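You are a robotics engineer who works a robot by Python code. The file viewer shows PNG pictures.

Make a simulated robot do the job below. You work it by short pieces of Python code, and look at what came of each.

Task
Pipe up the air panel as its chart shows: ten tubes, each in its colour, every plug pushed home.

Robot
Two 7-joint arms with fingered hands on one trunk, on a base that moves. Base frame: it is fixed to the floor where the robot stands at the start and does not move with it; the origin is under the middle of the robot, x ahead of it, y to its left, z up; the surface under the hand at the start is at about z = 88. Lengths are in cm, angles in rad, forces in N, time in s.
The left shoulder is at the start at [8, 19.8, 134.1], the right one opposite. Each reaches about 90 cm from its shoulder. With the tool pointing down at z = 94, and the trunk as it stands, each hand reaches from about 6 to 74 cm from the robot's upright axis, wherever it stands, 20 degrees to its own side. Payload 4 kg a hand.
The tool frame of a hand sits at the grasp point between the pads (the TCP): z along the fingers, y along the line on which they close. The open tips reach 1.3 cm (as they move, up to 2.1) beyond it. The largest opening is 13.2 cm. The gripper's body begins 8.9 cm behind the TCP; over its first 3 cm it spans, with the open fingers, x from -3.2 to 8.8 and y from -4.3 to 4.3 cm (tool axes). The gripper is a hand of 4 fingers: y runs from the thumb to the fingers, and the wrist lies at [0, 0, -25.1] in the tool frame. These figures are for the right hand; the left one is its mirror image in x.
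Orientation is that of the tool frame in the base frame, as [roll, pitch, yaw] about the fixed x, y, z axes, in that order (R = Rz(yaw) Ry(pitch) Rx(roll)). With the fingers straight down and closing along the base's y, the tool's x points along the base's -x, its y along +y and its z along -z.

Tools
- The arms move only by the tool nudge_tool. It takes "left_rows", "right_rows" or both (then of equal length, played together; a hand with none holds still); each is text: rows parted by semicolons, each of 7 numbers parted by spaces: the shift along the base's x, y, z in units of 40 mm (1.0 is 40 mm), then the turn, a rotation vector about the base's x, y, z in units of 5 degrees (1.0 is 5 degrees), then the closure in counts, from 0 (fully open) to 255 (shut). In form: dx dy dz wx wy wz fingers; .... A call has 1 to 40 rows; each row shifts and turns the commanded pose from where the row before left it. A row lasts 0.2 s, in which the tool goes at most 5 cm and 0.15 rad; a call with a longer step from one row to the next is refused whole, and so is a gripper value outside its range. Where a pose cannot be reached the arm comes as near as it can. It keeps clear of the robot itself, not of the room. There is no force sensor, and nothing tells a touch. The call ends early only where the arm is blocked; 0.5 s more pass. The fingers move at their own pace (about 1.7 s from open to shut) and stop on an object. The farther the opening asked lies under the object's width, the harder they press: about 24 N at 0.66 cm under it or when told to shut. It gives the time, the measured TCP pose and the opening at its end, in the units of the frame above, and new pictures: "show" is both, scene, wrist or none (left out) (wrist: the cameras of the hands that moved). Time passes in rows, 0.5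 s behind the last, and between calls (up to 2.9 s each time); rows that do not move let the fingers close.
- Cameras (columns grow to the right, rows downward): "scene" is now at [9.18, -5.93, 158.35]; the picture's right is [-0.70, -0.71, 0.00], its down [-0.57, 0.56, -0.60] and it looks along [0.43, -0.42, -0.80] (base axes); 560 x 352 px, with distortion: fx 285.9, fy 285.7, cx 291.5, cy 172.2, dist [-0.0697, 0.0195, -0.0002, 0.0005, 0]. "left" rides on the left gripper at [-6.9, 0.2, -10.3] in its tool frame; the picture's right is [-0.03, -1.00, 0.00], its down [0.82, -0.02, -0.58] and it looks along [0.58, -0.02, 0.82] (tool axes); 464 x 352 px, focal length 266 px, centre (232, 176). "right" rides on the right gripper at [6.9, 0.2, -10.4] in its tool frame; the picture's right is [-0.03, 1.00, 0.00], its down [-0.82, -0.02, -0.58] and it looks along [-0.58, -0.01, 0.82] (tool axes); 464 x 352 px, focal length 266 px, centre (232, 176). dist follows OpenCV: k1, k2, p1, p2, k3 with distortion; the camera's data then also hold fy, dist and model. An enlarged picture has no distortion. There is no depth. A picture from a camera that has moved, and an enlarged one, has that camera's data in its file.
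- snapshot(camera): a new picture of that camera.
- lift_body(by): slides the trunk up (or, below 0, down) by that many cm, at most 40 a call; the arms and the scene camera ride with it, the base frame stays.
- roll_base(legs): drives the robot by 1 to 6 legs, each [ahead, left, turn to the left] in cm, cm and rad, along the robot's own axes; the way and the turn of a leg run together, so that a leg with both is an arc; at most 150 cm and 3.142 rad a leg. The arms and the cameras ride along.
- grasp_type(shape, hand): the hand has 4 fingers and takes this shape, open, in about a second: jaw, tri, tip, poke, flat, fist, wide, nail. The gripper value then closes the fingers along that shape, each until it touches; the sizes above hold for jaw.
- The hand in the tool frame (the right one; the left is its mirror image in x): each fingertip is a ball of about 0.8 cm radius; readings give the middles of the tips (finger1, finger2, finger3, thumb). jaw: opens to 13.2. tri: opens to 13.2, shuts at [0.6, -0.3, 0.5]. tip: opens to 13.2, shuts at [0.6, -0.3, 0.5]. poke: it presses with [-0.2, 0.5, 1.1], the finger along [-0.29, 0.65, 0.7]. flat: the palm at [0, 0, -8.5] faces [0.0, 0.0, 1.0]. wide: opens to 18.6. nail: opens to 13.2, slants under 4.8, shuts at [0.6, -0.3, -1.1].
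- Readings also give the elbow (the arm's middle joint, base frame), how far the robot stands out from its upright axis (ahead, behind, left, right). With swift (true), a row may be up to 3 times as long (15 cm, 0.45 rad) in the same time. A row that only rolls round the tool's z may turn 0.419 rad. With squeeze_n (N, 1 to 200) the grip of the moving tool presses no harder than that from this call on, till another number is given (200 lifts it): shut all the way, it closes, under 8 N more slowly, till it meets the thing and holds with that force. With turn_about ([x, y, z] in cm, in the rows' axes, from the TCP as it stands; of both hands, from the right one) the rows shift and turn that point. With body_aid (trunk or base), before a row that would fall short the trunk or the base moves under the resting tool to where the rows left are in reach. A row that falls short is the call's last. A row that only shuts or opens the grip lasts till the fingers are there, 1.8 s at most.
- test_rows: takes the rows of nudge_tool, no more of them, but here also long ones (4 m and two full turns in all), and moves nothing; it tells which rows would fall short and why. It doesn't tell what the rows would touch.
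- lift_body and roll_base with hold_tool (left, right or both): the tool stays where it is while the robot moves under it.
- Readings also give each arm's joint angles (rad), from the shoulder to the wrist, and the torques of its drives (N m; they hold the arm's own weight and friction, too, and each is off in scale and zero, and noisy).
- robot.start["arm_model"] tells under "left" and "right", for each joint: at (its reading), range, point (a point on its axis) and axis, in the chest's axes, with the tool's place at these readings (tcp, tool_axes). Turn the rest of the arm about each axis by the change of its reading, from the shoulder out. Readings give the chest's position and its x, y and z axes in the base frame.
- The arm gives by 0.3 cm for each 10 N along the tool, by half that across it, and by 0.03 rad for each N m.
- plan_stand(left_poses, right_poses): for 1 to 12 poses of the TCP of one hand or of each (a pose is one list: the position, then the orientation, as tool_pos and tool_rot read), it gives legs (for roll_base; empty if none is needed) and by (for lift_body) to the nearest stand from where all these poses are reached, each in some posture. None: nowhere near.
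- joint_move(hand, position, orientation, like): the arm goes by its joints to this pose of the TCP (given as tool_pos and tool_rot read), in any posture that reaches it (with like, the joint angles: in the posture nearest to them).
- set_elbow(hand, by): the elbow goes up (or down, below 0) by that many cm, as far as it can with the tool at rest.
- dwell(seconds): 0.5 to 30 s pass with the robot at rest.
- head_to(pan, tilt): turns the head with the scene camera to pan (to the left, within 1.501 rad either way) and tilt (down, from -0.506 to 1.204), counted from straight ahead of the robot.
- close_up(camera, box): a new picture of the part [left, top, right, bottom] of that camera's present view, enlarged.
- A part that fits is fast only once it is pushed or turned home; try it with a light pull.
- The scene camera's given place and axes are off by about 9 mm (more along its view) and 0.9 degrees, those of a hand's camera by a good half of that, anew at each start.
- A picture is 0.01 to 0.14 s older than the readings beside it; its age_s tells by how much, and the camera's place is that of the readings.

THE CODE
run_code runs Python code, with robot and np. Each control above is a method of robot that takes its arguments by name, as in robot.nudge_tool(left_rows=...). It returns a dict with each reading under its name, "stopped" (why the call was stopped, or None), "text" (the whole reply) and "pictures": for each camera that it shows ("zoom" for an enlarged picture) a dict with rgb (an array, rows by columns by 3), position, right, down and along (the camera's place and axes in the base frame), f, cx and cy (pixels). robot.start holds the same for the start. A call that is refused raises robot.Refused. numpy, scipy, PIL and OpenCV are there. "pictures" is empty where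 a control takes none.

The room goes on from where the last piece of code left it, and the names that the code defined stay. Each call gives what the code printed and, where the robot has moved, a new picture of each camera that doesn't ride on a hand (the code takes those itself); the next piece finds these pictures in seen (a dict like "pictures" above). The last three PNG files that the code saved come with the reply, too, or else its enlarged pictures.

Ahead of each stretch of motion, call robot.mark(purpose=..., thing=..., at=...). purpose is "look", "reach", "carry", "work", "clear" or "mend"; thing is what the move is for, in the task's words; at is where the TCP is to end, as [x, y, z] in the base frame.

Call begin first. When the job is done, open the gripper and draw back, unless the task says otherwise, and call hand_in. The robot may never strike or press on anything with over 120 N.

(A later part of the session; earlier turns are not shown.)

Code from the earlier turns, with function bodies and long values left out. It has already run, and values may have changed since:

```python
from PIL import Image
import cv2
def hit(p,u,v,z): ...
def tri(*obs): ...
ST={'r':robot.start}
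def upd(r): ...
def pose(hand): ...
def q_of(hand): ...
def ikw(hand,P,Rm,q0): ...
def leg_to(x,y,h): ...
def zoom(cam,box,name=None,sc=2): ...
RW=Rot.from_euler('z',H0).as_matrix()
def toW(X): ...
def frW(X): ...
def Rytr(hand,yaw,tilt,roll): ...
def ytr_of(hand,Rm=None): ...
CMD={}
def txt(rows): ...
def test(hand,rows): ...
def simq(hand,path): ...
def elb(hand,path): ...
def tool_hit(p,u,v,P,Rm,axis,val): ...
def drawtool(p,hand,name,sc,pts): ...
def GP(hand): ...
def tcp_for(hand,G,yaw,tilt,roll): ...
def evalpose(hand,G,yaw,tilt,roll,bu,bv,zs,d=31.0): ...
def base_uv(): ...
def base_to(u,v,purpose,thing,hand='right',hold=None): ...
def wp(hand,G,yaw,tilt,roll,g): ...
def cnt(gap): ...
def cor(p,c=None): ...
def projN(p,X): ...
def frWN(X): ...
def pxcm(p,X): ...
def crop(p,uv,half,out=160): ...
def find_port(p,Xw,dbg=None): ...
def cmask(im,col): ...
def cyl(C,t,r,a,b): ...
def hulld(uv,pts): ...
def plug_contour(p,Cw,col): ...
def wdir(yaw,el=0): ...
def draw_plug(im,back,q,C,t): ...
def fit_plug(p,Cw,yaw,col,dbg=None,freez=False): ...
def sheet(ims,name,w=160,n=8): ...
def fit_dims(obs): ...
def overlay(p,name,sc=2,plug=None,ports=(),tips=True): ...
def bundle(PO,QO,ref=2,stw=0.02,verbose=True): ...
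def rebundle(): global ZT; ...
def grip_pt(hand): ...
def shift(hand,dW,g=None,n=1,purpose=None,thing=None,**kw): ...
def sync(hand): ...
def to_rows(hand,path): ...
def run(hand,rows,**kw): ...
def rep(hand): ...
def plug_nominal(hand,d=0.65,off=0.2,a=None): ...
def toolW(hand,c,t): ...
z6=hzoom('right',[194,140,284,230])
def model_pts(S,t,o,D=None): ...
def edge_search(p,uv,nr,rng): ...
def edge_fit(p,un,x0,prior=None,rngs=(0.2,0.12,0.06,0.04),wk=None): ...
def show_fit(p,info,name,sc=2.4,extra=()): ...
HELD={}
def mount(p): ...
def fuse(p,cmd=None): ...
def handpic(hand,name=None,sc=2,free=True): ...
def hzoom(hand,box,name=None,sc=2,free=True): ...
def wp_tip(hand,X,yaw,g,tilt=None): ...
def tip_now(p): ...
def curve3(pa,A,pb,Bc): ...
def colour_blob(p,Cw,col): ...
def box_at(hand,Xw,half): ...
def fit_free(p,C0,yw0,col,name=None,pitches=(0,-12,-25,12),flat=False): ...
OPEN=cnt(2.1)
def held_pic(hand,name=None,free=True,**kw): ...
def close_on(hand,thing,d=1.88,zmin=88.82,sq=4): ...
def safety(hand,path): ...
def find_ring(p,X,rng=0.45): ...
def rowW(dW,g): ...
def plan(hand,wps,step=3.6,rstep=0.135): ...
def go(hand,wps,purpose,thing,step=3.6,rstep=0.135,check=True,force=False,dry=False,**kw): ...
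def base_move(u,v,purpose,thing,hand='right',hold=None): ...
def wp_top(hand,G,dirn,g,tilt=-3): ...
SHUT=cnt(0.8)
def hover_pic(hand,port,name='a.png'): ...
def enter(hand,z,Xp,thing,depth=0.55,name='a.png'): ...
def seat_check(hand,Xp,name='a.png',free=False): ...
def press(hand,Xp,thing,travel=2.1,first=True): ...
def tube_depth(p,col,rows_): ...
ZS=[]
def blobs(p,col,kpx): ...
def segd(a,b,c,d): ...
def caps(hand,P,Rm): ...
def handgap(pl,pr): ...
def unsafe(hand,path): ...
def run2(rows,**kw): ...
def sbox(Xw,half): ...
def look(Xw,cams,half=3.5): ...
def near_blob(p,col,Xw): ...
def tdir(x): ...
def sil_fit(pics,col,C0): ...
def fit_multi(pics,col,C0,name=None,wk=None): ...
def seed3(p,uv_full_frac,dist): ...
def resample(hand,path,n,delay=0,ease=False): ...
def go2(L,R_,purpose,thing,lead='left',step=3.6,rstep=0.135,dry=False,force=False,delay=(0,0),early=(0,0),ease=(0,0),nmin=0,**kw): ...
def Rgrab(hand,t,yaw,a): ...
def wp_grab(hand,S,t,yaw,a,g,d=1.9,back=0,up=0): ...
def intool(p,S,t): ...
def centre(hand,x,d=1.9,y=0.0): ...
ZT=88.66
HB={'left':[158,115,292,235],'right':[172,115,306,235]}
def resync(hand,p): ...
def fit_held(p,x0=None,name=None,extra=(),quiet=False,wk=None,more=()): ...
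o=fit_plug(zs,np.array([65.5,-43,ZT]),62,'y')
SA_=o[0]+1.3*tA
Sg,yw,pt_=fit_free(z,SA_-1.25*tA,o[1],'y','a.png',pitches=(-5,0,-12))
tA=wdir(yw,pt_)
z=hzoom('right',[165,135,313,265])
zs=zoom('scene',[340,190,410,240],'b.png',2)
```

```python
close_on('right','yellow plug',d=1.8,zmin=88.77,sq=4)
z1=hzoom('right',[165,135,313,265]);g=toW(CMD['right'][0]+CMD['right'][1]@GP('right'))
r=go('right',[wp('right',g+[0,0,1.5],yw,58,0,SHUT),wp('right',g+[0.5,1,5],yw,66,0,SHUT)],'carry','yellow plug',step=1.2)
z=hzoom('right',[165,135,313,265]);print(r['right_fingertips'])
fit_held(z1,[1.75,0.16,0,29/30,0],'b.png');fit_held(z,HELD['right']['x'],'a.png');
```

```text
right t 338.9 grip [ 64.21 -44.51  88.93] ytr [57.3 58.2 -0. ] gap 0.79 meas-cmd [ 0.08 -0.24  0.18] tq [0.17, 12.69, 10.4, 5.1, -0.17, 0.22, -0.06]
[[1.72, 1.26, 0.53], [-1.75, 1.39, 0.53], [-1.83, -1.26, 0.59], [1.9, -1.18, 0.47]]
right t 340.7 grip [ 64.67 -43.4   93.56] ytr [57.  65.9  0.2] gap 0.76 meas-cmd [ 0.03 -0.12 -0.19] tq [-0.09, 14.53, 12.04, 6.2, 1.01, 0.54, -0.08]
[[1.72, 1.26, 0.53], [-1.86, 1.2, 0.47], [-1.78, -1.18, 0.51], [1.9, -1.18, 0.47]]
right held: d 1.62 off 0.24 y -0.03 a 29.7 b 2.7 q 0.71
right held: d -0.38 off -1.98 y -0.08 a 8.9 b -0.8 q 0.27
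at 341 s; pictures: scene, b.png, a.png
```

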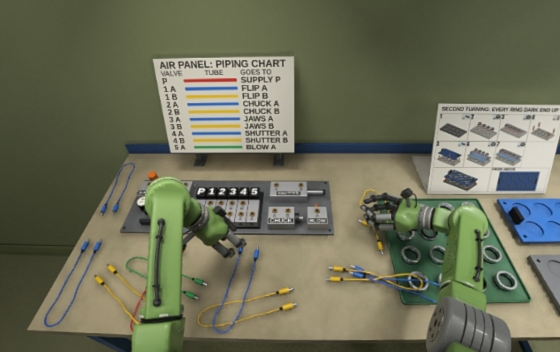

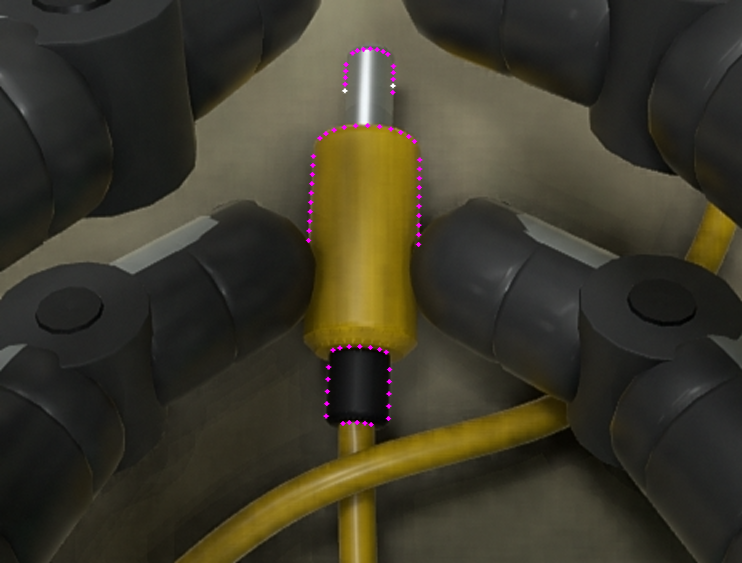

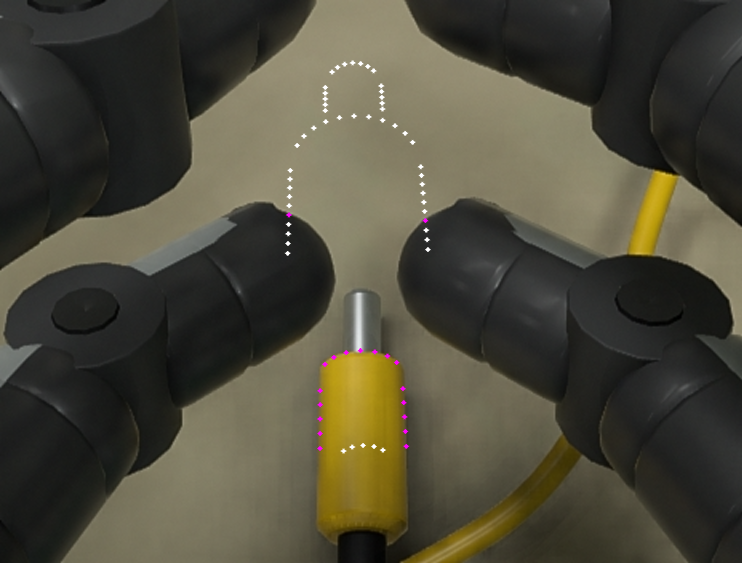

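```python
ims=[]
for k in ['z6','za','zc','T1','T2','T3','H1','Hh','zz','zq','zt_','zb','zv','Z2','Z3','R2','R3','Rw']:
    p=globals().get(k)
    if isinstance(p,dict) and 'rgb' in p:
        im=cv2.resize(np.asarray(p['rgb']).astype(np.uint8),(300,228));cv2.putText(im,k+(' %s'%ytr_of(p['hand'],p['R']).round(0) if 'R' in p else ''),(4,16),0,0.5,(0,255,255),1);ims.append(im)
while len(ims)%5: ims.append(np.zeros_like(ims[0]))
Image.fromarray(np.vstack([np.hstack(ims[i:i+5]) for i in range(0,len(ims),5)])).save('a.png')
Rx=handpic('right','b.png',2);print(robot.start['text'][:3000])
```

```text
t: 0.0
left_tool_pos: [57.08, -2.01, 98.73]
left_tool_rot: [-3.141, -0.003, -3.14]
left_finger_gap: 13.19
left_shape: jaw
left_fingertips: [[-1.73, 7.39, 0.56], [1.8, 7.37, 0.44], [1.79, -7.33, 0.53], [-1.8, -7.44, 0.55]]
left_joint angles: [-0.417, 0.572, 0.36, 1.127, 1.861, 2.845, -2.435]
left_joint torques: [0.34, 17.34, 10.93, 5.29, 0.25, 0.05, 0.02]
left_elbow: [30.65, 9.55, 113.02]
right_tool_pos: [33.58, -40.97, 98.67]
right_tool_rot: [-3.141, 0.001, -3.14]
right_finger_gap: 13.18
right_shape: jaw
right_fingertips: [[1.82, 7.34, 0.51], [-1.77, 7.42, 0.47], [-1.82, -7.38, 0.55], [1.79, -7.43, 0.49]]
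right_joint angles: [0.693, -0.684, 1.536, 1.21, 1.848, 2.861, -0.417]
right_joint torques: [-0.24, 7.57, 11.6, 5.66, -0.02, -0.03, -0.06]
right_elbow: [11.35, -22.48, 112.5]
trunk travel left (down, up): [-75.0, 9.0]
robot x, y, heading: [0.14, -0.4, -0.002]
stands out: [66.5, 27.5, 28.6, 49.3]
chest position: [0.21, -0.07, 134.11]
chest axes: [[1.0, 0.0, -0.0021], [0.0, 1.0, 0.0011], [0.0021, -0.0011, 1.0]]
head pan, tilt: [-0.778, 0.92]
at 341 s; pictures: a.png, b.png
```

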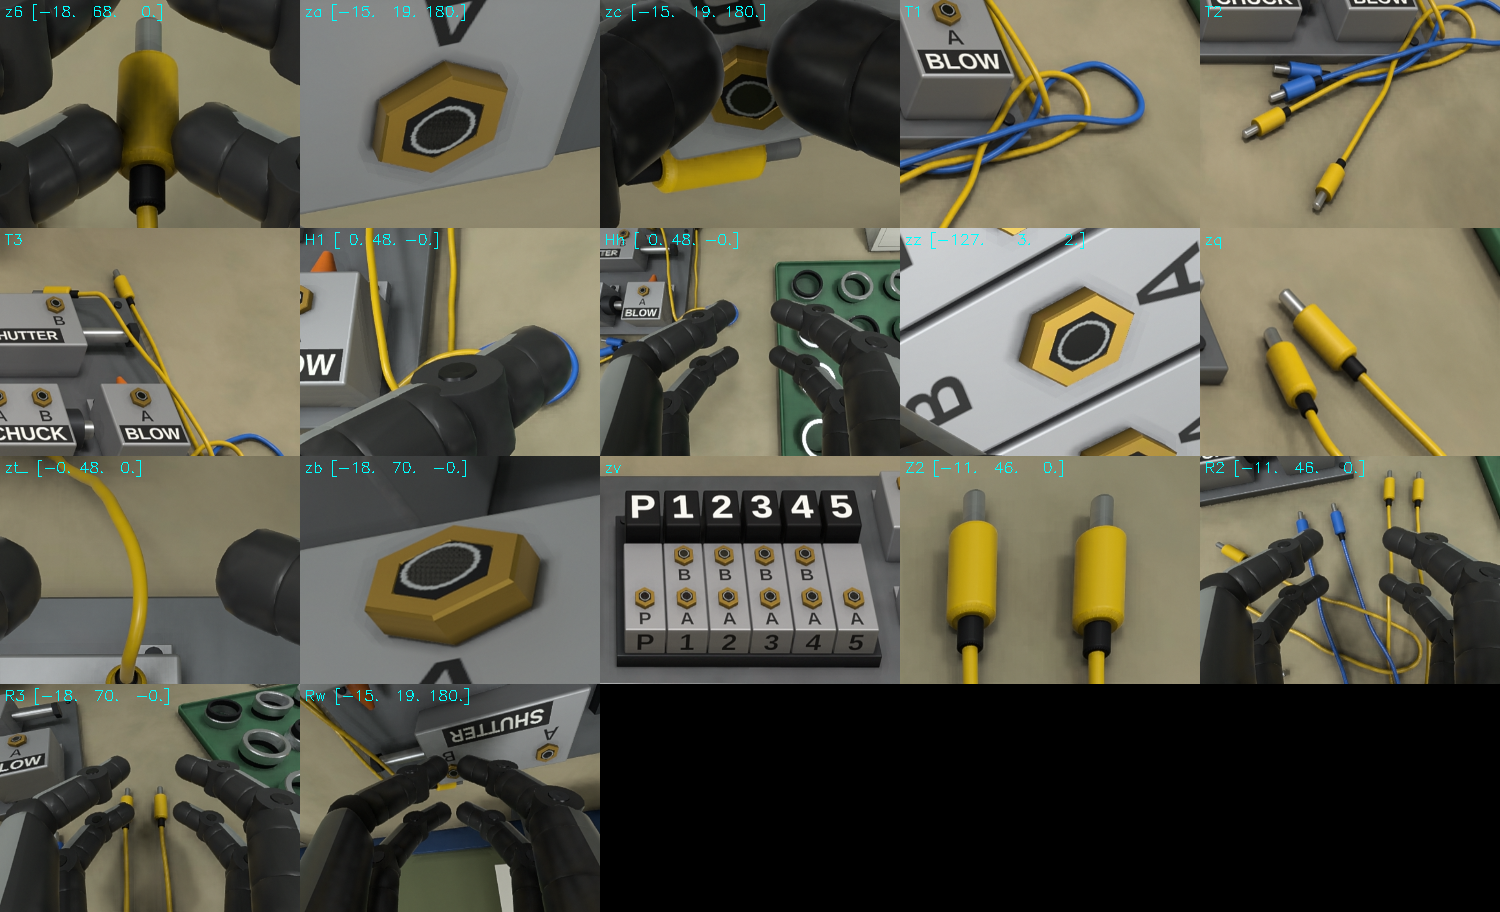

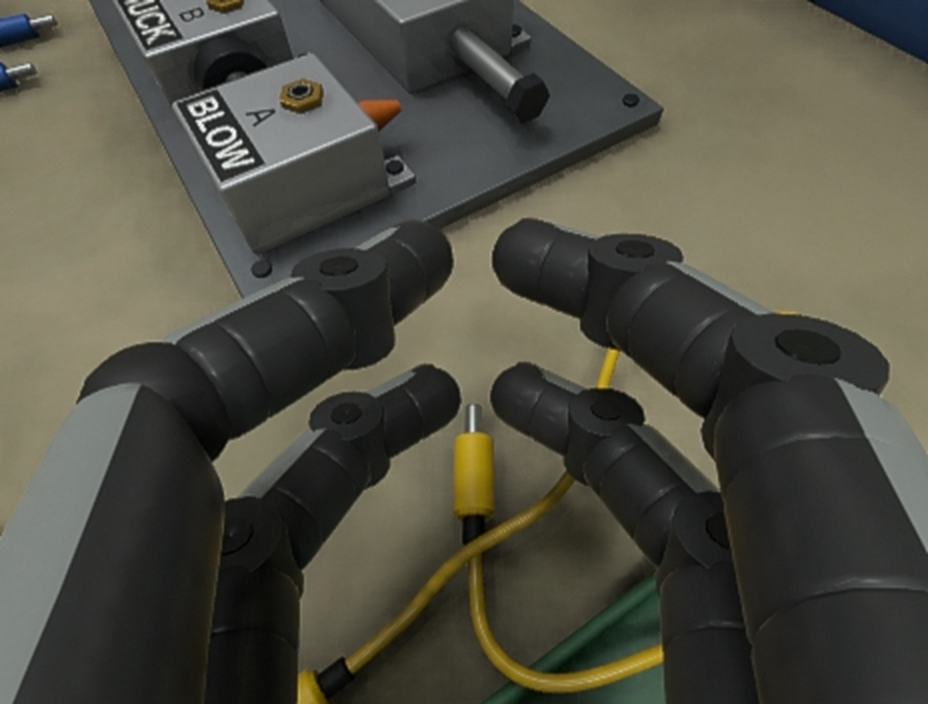

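```python
ims=[]
for p,x0 in ((z6,[1.9,0.15,0,22/30,0]),(z1,[1.62,0.24,0,29/30,0.1])):
    fit_held(p,x0);q=cor(p);X=p['P']+p['R']@GP('right');uv=projN(q,X)[0];k=pxcm(q,X);im,_=crop(p,uv,3*k,720)
    for yy in (-0.6,-0.5,0.5,0.6): cv2.line(im,(int(360+yy*120),250),(int(360+yy*120),470),(0,255,255),1)
    cv2.line(im,(200,360),(520,360),(0,255,255),1);ims.append(np.clip(im*1.5,0,255).astype(np.uint8));print(toW(X))
Image.fromarray(np.hstack(ims)).save('a.png')
```

```text
right held: d 2.15 off 0.36 y 0.02 a 18.9 b 1.2 q 0.96
[ 56.74 -39.72  94.22]
right held: d 1.65 off 0.32 y -0.03 a 31.4 b 2.8 q 0.72
[ 64.2  -44.44  88.9 ]
at 341 s; pictures: a.png
```

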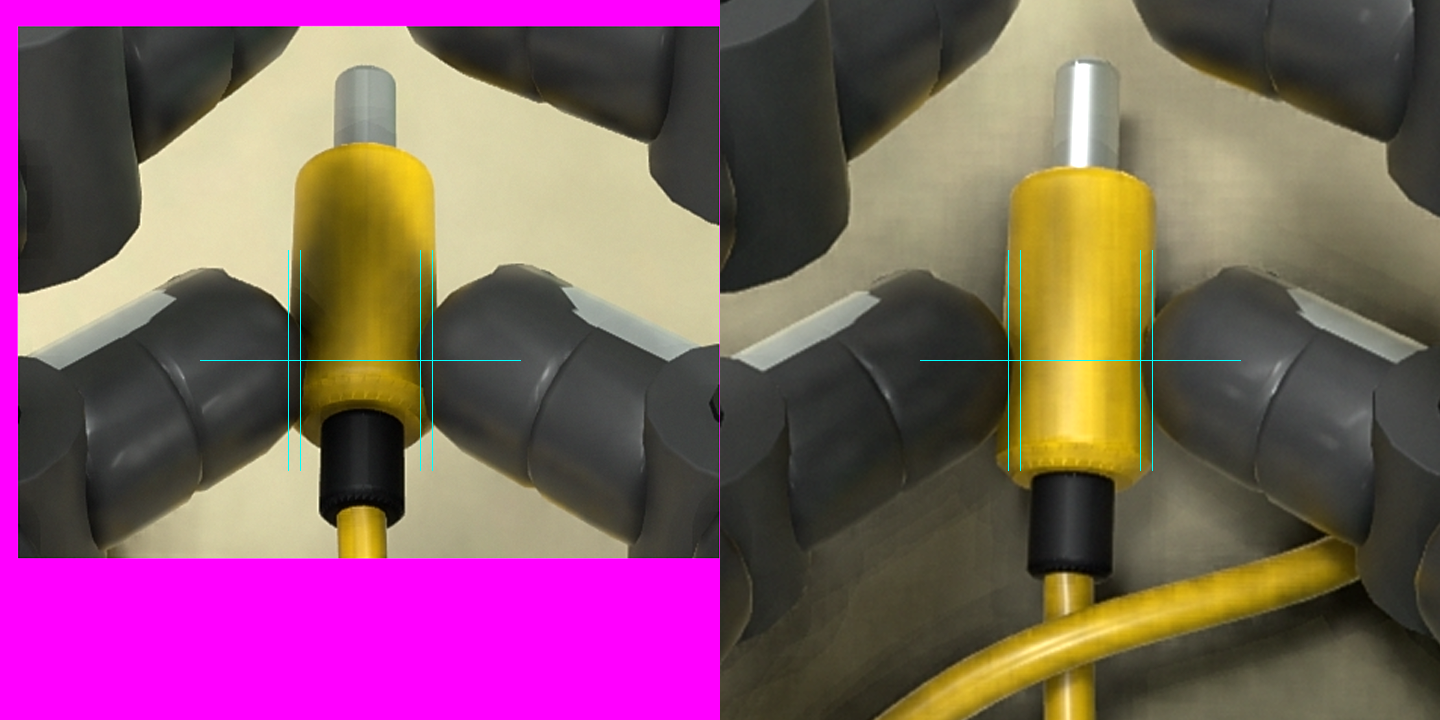

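```python
z=hzoom('right',box_at('right',[65,-43,88.7],4.5));Sg,yw,pt_=fit_free(z,np.array([65.0,-43.3,88.68]),57,'y',pitches=(-3,0,-10));resync('right',z);tA=wdir(yw,pt_)
r=go('right',[wp('right',Sg-0.8*tA+[0,0,1.6],yw,68,0,OPEN),wp('right',np.r_[(Sg-1.0*tA)[:2],89.1],yw,68,0,OPEN),wp('right',np.r_[(Sg-1.9*tA)[:2],88.85],yw,68,0,OPEN)],'mend','yellow plug',step=1.1)
z=hzoom('right',[165,135,313,265]);fit_held(z,intool(z,Sg,tA),'a.png')
```

```text
shoulder [ 65.11 -42.65  88.41] yaw 56.3 pitch -2.6 score 49/70
right t 342.4 grip [ 64.04 -44.32  88.99] ytr [56.5 67.8  0.2] gap 2.14 meas-cmd [-0.03 -0.08  0.14] tq [0.38, 13.88, 11.85, 5.85, 0.83, 0.21, 0.02]
in tool: d 1.94 off 0.46 y -0.01 a 19.6 b 0.2
code29:8: RuntimeWarning: invalid value encountered in sqrt
  c=r/dist;sn=np.sqrt(1-c*c)
right held: d 1.52 off 0.39 y -0.17 a 20.7 b -0.8 q 0.84
at 343 s; pictures: scene, a.png
```

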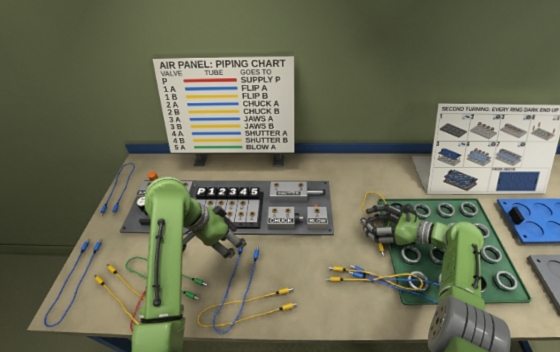

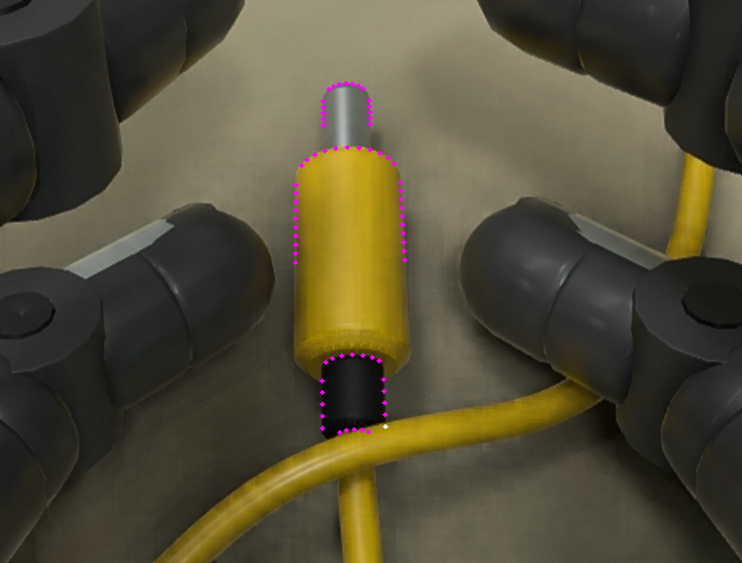

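```python
BX=[165,135,313,265];dv=centre('right',HELD['right']['x'],d=1.8);dv[2]=-0.27
robot.mark(purpose='reach',thing='yellow plug',at=list((CMD['right'][0]+dv).round(1)))
run('right',[np.r_[dv/4,0,0,0,OPEN],np.r_[0,0,0,0,0,0,255]],squeeze_n=6);rep('right');zz_=[hzoom('right',BX)]
robot.mark(purpose='carry',thing='yellow plug',at=list((CMD['right'][0]+[0,0,4.5]).round(1)))
for dz in (1.0,1.5,2.0):
    r=run('right',[rowW([0,0,dz/2],255)]*2);rep('right');zz_.append(hzoom('right',BX))
    if abs(r['right_fingertips'][1][1]-r['right_fingertips'][2][1])<2.1: break
x=[1.8,0.2,0,21/30,0]
for p in zz_: fit_held(p,x);x=HELD['right']['x']
Image.fromarray(np.hstack([np.asarray(p['rgb']).astype(np.uint8) for p in zz_])).save('a.png')
```

```text
right t 344.0 grip [ 63.68 -44.44  88.89] ytr [56.4 67.8  0.4] gap 0.01 meas-cmd [-0.09 -0.05  0.31] tq [0.03, 12.68, 10.27, 4.71, 0.34, 0.1, 0.06]
right t 344.8 grip [ 63.74 -44.35  89.73] ytr [56.4 67.7  0.2] gap 0.01 meas-cmd [-0.02  0.03  0.15] tq [-0.12, 14.46, 11.6, 5.6, 1.09, 0.31, 0.09]
right t 345.7 grip [ 63.8  -44.48  91.15] ytr [56.5 67.7  0.2] gap 0.01 meas-cmd [ 0.04 -0.09  0.07] tq [-0.65, 14.62, 11.56, 5.47, 1.07, 0.31, -0.07]
right t 346.7 grip [ 63.66 -44.33  93.24] ytr [56.5 67.8  0.2] gap 0.01 meas-cmd [-0.1   0.05  0.16] tq [0.01, 14.57, 12.44, 5.56, 1.14, 0.31, -0.01]
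right held: d 1.40 off 0.20 y -0.06 a 20.3 b 6.3 q 0.70
right held: d 1.42 off 0.33 y -0.10 a 23.5 b 6.1 q 0.70
right held: d 1.39 off 0.28 y -0.09 a 23.4 b 6.1 q 0.78
right held: d 1.34 off 0.19 y -0.09 a 23.1 b 6.0 q 0.80
at 348 s; pictures: scene, a.png
```

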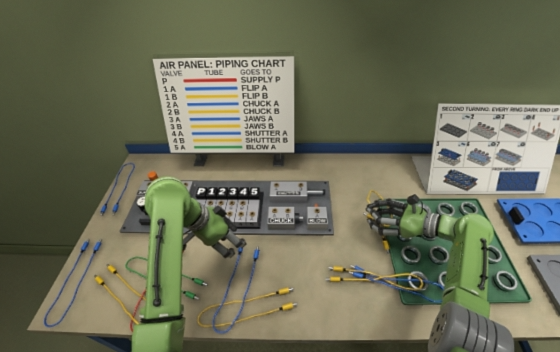

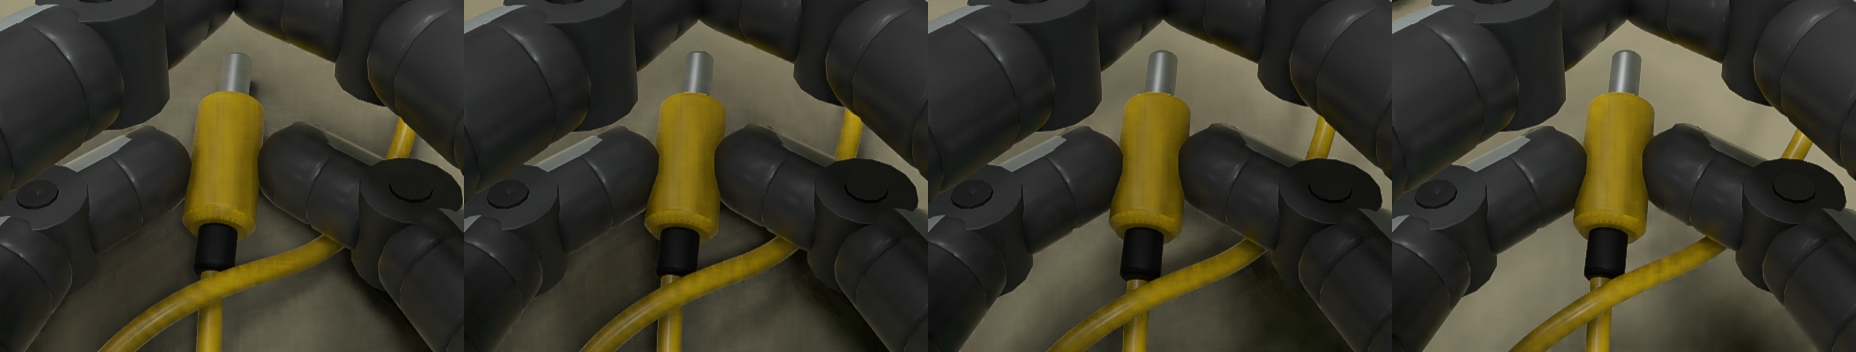

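```python
def holding(hand):
    t=ST['r'][hand+'_fingertips'];return abs(t[1][1]-t[2][1])>2.15
r=go('right',[wp('right',[63.5,-42,101],57,80,8,255),wp('right',[61.5,-35,112],58,88,35,255)],'carry','yellow tube',step=2.2)
z1=hzoom('right',BX);zs1=zoom('scene',[270,130,420,270],'c.png',1.5);print(holding('right'))
if holding('right'):
    r=go('right',[wp('right',[60,-16,123],58,85,70,255)],'carry','yellow tube',step=2.4);print(holding('right'))
z=hzoom('right',BX);zs=zoom('scene',[230,110,420,280],'b.png',2);fit_held(z1,HELD['right']['x']);fit_held(z,HELD['right']['x'],'a.png');
```

```text
right t 354.1 grip [ 61.47 -35.09 112.03] ytr [57.7 87.8 35.2] gap 0.01 meas-cmd [-0.03 -0.08  0.03] tq [-0.15, 10.34, 12.19, 6.13, 1.19, 0.56, -0.01]
True
right t 359.6 grip [ 59.92 -16.15 123.1 ] ytr [57.6 85.  69.9] gap 0.01 meas-cmd [-0.08 -0.14  0.1 ] tq [0.23, 7.8, 11.88, 6.84, 0.89, 0.86, -0.04]
True
right held: d 1.31 off 0.13 y -0.10 a 31.1 b 3.7 q 0.76
right held: d 1.31 off 0.20 y -0.11 a 37.3 b 2.7 q 0.81
at 361 s; pictures: scene, c.png, b.png, a.png
```

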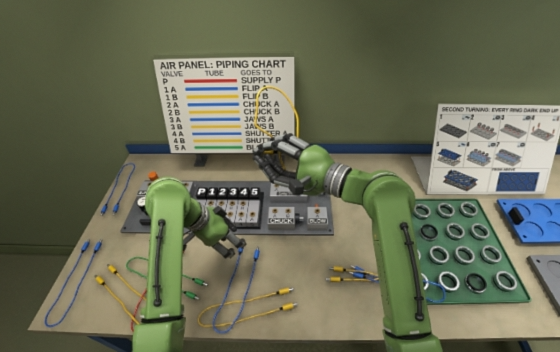

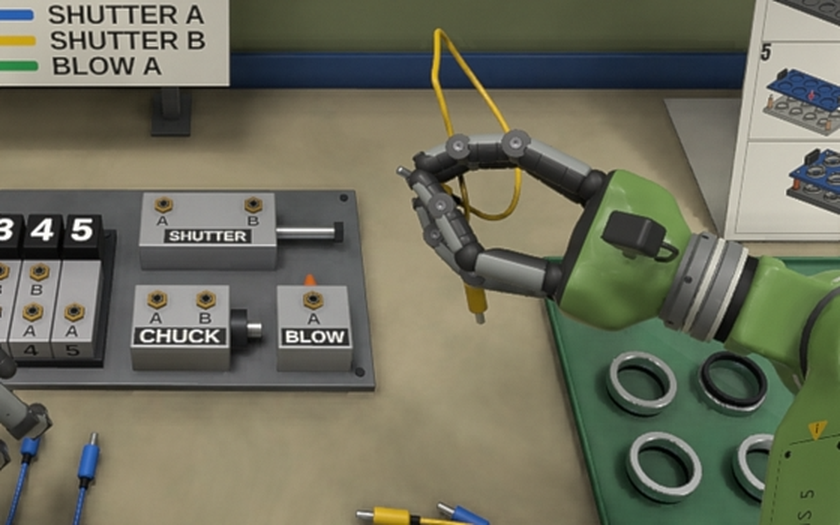

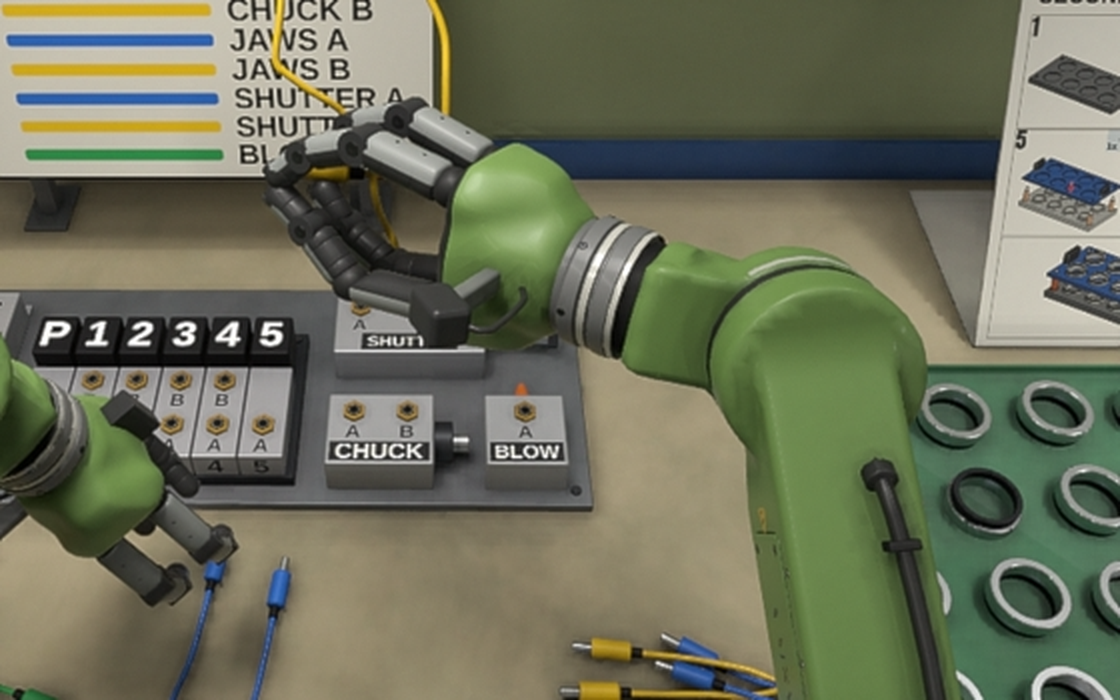

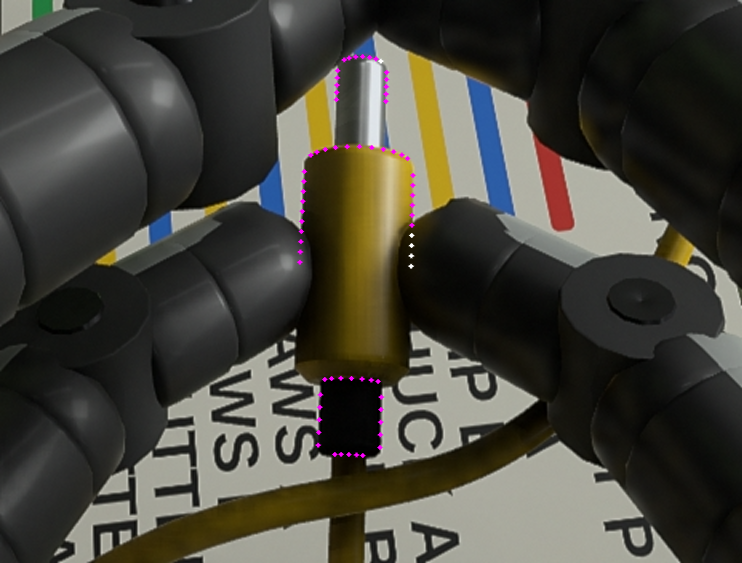

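```python
r=go2(None,[wp('right',[60,-19,128],58,140,5,255)],'mend','yellow tube',lead='right',rstep=0.145)
z=hzoom('right',BX);zs=zoom('scene',[230,90,420,280],'b.png',2);fit_held(z,HELD['right']['x'],'a.png');
```

```text
right t 368.0 grip [ 60.09 -19.12 128.08] ytr [ 57.7 139.9   4.6] gap 0.01 meas-cmd [ 0.09 -0.12  0.08] tq [-0.46, 10.26, 12.1, 6.65, 0.5, 0.01, 0.03]
right held: d 1.32 off 0.24 y -0.11 a 41.3 b 2.2 q 0.74
at 368 s; pictures: scene, b.png, a.png
```

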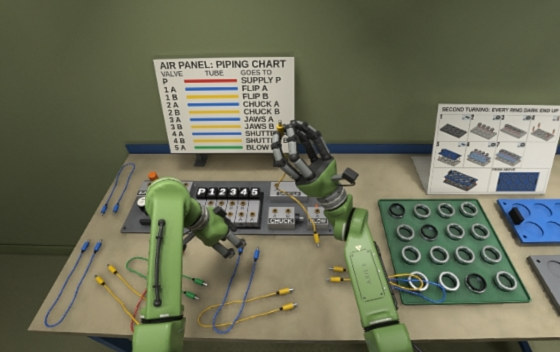

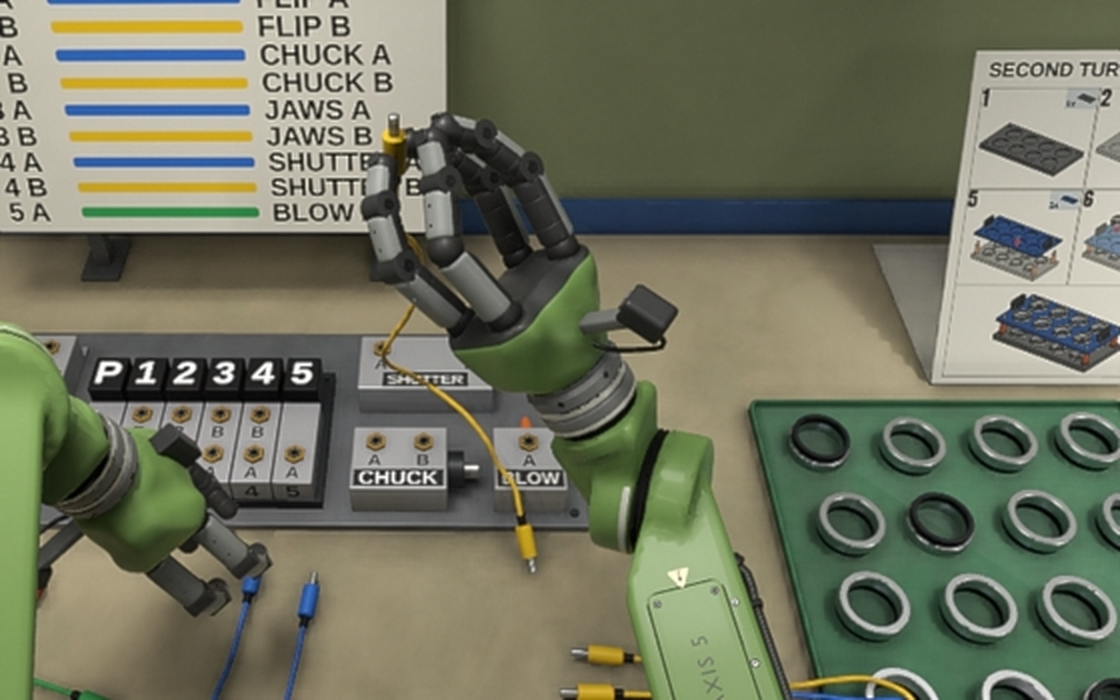

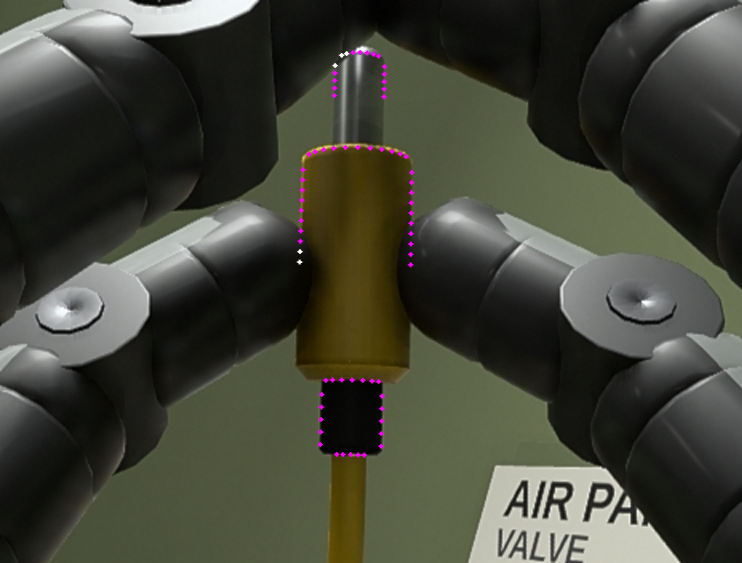

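```python
r=go2([wp('left',[54,-13,97],-55,22,180,cnt(3))],[wp('right',[60.5,-19,134.5],58,150,5,255)],'carry','yellow tube',lead='right',ease=(0,1),nmin=12,early=(5,0))
Lx=handpic('left','a.png',1.5);zs=zoom('scene',[230,140,380,280],'b.png',2)
```

```text
left t 370.8 grip [ 53.97 -12.65  96.94] ytr [-55.   21.8 179.9] gap 2.92 meas-cmd [-0.03  0.35 -0.05] tq [0.02, 8.47, 10.61, 5.18, 0.54, 0.28, 0.0]
right t 370.8 grip [ 60.39 -19.18 134.8 ] ytr [ 58.1 148.5   5. ] gap 0.01 meas-cmd [-0.1  -0.17  0.35] tq [-0.46, 13.22, 10.28, 5.78, 0.42, -0.07, -0.02]
at 371 s; pictures: scene, a.png, b.png
```

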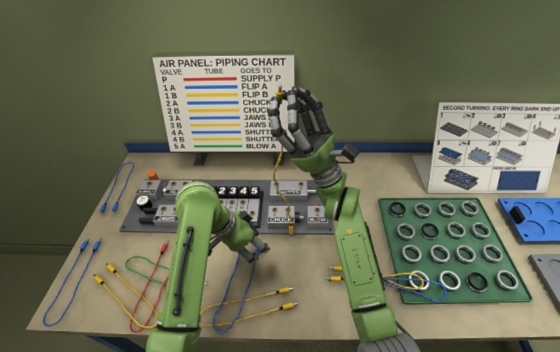

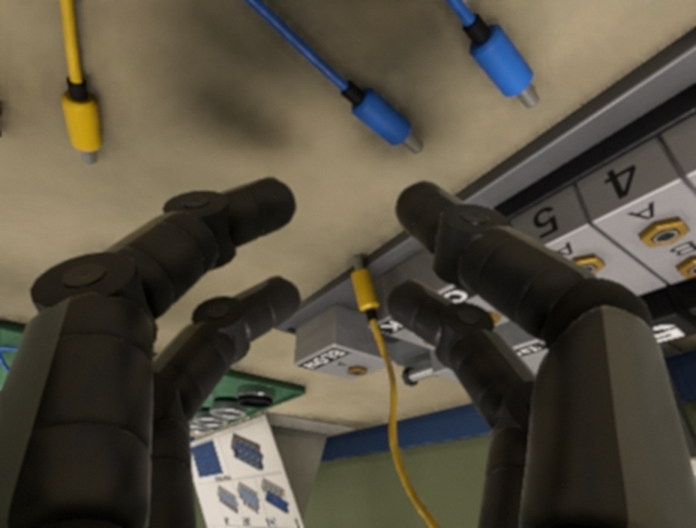

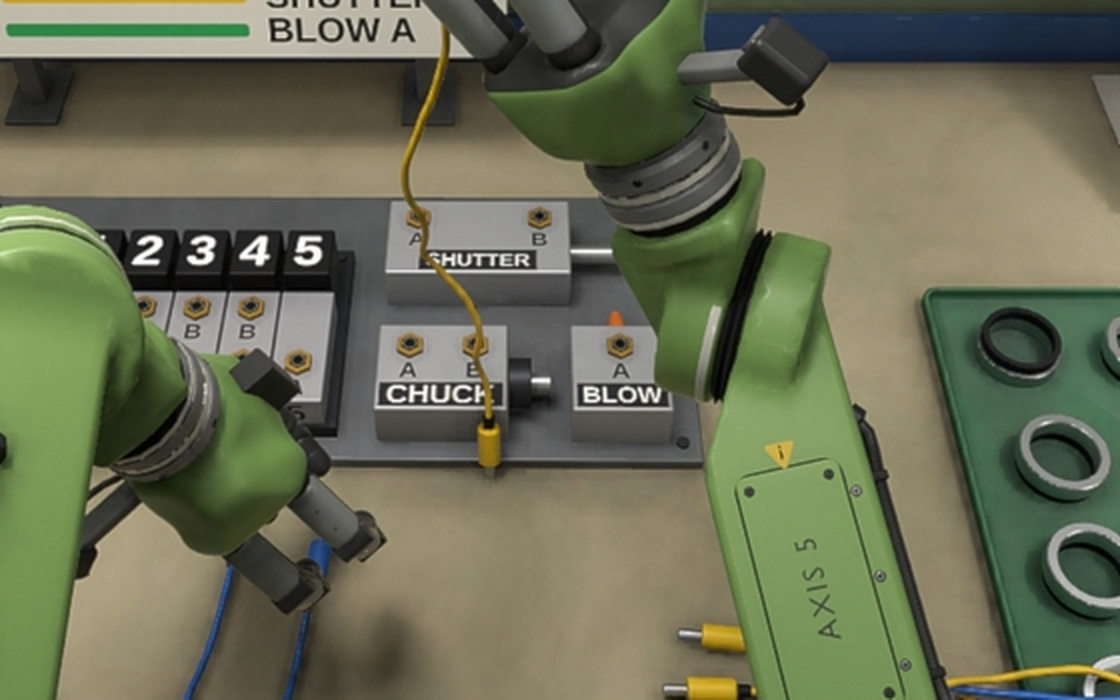

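```python
C0=toW(tri((cor(Lx),365/1.5,288/1.5),(cor(zs),489/2,445/2))[0]);print(C0)
ps=look(C0,['left','scene'],3);S0,t0=fit_multi(ps,'y',C0,'a.png')
z=hzoom('right',BX);fit_held(z,HELD['right']['x']);
```

```text
[ 61.18 -20.56  90.4 ]
shoulder [ 60.75 -20.48  89.4 ] axis [-0.3  -0.01 -0.96] tip [ 60.37 -20.48  88.18] lean 17 cam shifts [ 0.    0.    0.   -0.04 -0.12 -0.04]
right held: d 1.31 off 0.22 y -0.10 a 40.8 b 2.5 q 0.72
at 371 s; pictures: a.png
```

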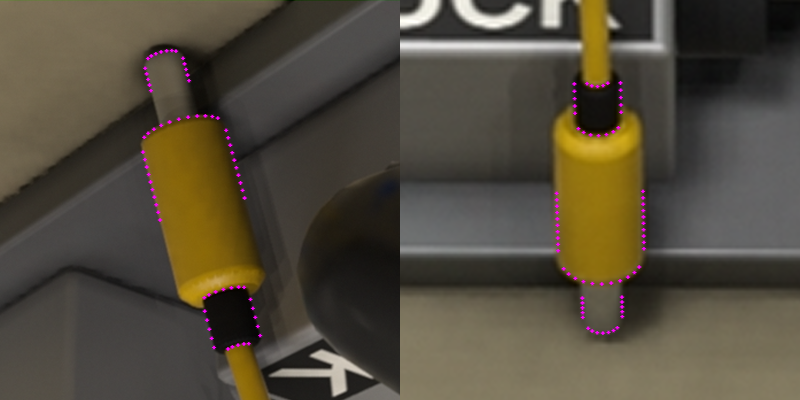

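```python
r=go2(None,[wp('right',[58.3,-18.2,135.2],64,150,5,255),wp('right',[56.2,-17.5,134.6],70,150,5,255)],'carry','yellow tube',lead='right',ease=(0,1),nmin=12)
ps=look([57.5,-19,90.5],['left','scene'],4.5);S0,t0=fit_multi(ps,'y',[57.5,-19,90.5],'a.png')
```

```text
right t 373.8 grip [ 56.25 -17.6  134.98] ytr [ 69.9 148.3   5.1] gap 0.01 meas-cmd [ 0.05 -0.09  0.44] tq [-0.56, 12.73, 10.24, 6.26, 0.4, 0.13, -0.01]
shoulder [ 59.59 -18.38  89.37] axis [-0.17 -0.06 -0.98] tip [ 59.37 -18.45  88.11] lean 10 cam shifts [ 0.    0.    0.   -0.03 -0.02 -0.02]
at 374 s; pictures: scene, a.png
```

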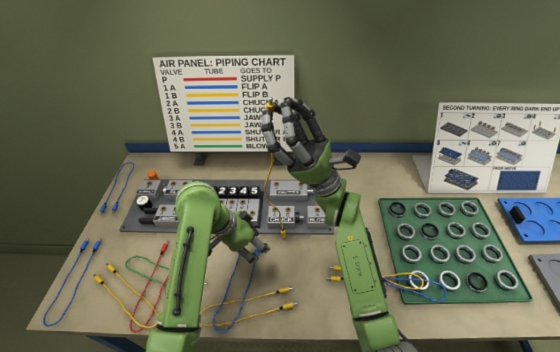

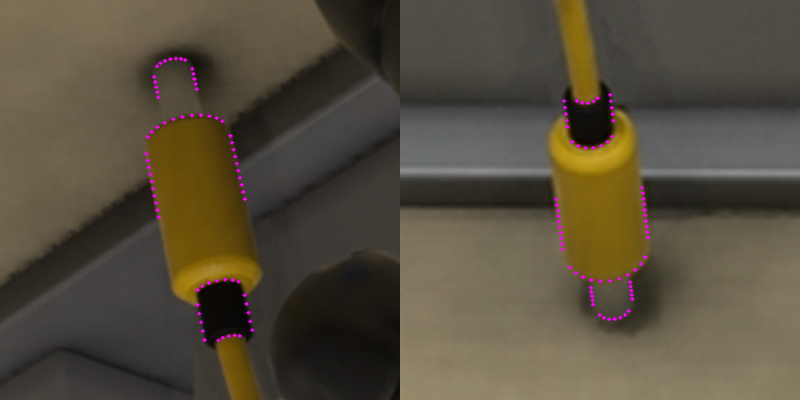

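```python
resync('left',ps[0])
W_=[wp_grab('left',S0,t0,-35,22,cnt(2.4),back=2.8,up=0.8),wp_grab('left',S0,t0,-35,22,cnt(2.1))];print(np.round(W_[1],1))
r=go2(W_,None,'reach','yellow plug',step=1.6)
if r:
    z=hzoom('left',HB['left']);fit_held(z,intool(z,S0,t0),'a.png');zs=zoom('scene',[220,110,370,270],'b.png',1.6)
```

```text
[ 58.4 -17.2  91.2 -62.3  17.9 151.6 214. ]
left t 376.2 grip [ 59.77 -18.08  91.17] ytr [-61.6  17.8 151.7] gap 1.99 meas-cmd [-0.15  0.18 -0.07] tq [0.1, 14.43, 12.94, 6.83, 0.62, 1.58, -0.17]
in tool: d 1.85 off 0.23 y 0.05 a 22.1 b -0.0
left held: d 1.93 off 0.41 y 0.07 a 23.8 b -0.0 q 0.80
at 376 s; pictures: scene, a.png, b.png
```

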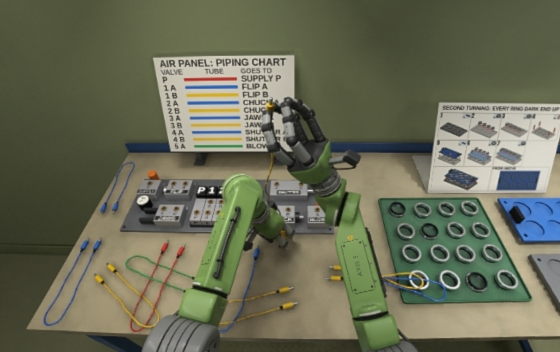

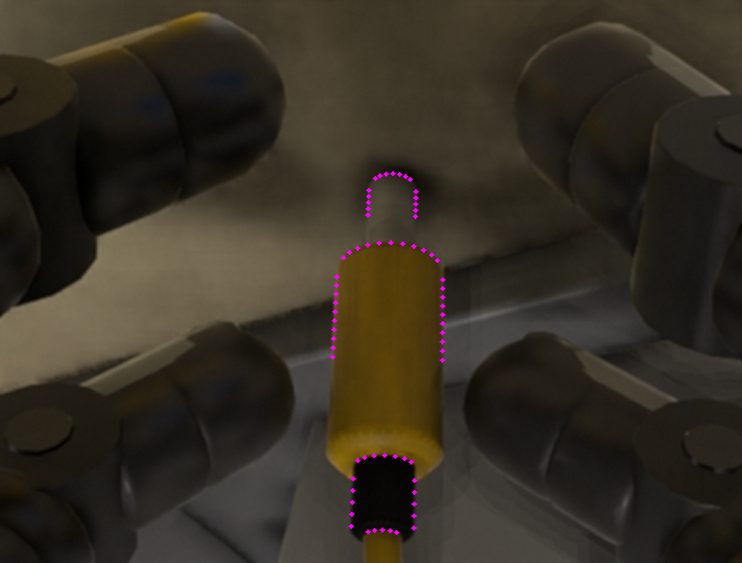

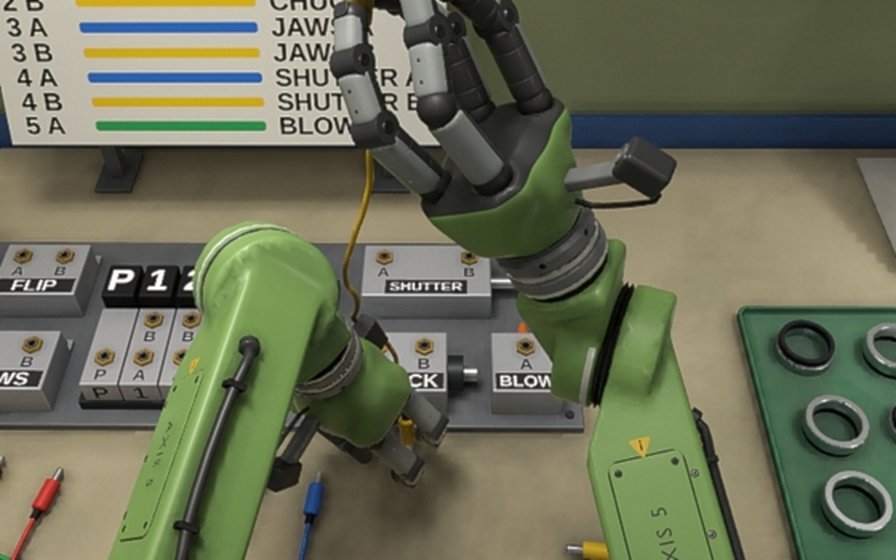

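```python
P,Rm=pose('left')
for t_ in ([1.8,-1.8,0.5],[1.8,-3.5,-0.8],[1.8,-4.7,-4],[-1.8,-1.8,0.5],[-1.8,-3.5,-0.8],[-1.8,1.8,0.5],[-6.9,0,-10.3]): print(t_,toW(P+Rm@np.array(t_)))
Sx=robot.snapshot(camera='scene')['pictures']['scene'];q=cor(ZS[0][0]);print([toW(hit(q,u*560/400,v*350/250,92.72)) for u,v in ((198,172),(318,172),(198,95))])
Lx=handpic('left','a.png',2);upd(robot.dwell(seconds=0.5));rep('left');print(q_of('left'))
```

```text
[1.8, -1.8, 0.5] [ 60.78 -16.61  90.91]
[1.8, -3.5, -0.8] [ 61.54 -14.87  91.9 ]
[1.8, -4.7, -4] [ 61.75 -13.03  94.77]
[-1.8, -1.8, 0.5] [ 57.84 -14.77  89.94]
[-1.8, -3.5, -0.8] [ 58.61 -13.03  90.93]
[-1.8, 1.8, 0.5] [ 55.83 -17.71  90.46]
[-6.9, 0, -10.3] [ 51.1  -10.72  99.1 ]
[array([ 62.1 , -13.85,  92.72]), array([ 62.04, -21.52,  92.72]), array([ 68.26, -13.83,  92.72])]
left t 377.0 grip [ 59.77 -18.08  91.21] ytr [-61.5  17.9 151.8] gap 2.01 meas-cmd [-0.16  0.17 -0.03] tq [1.07, 15.56, 13.46, 7.29, 0.23, 1.62, -0.19]
[-0.22 -0.13  1.03  0.89  0.86 -1.94 -1.27]
at 377 s; pictures: scene, a.png
```

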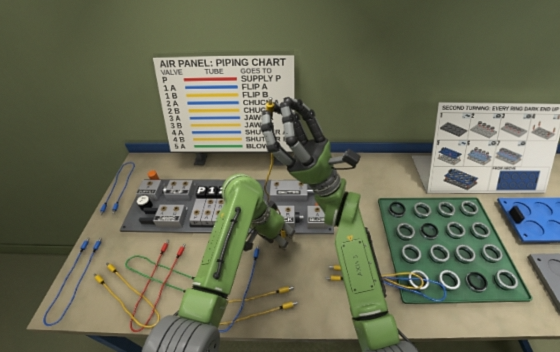

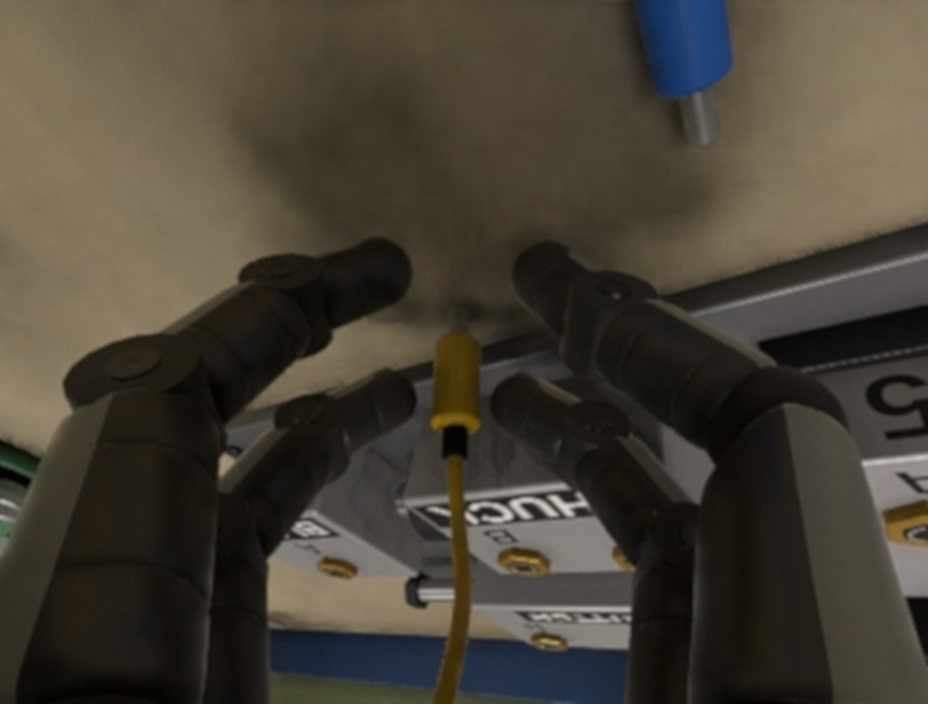

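```python
h=HELD['left'];S1=toW(z['P']+z['R']@h['S']);t1=RW.T@z['R']@h['t'];print(S1,t1)
r=go2([wp_grab('left',(S1+S0)/2,t0,-15,22,cnt(2.1))],None,'reach','yellow plug',step=1.0,rstep=0.09)
if r:
    z=hzoom('left',HB['left']);fit_held(z,intool(z,S1,t0),'a.png')
```

```text
[ 59.66 -18.47  89.27] [-0.2  -0.04 -0.98]
left t 378.7 grip [ 60.01 -18.34  91.27] ytr [-36.6  14.5 157.7] gap 2.01 meas-cmd [ 0.06 -0.03  0.08] tq [0.36, 11.62, 10.94, 5.08, 0.17, 0.14, 0.09]
in tool: d 2.00 off 0.01 y 0.02 a 22.2 b 0.3
left held: d 1.98 off 0.03 y -0.03 a 23.6 b 0.4 q 0.78
at 379 s; pictures: scene, a.png
```

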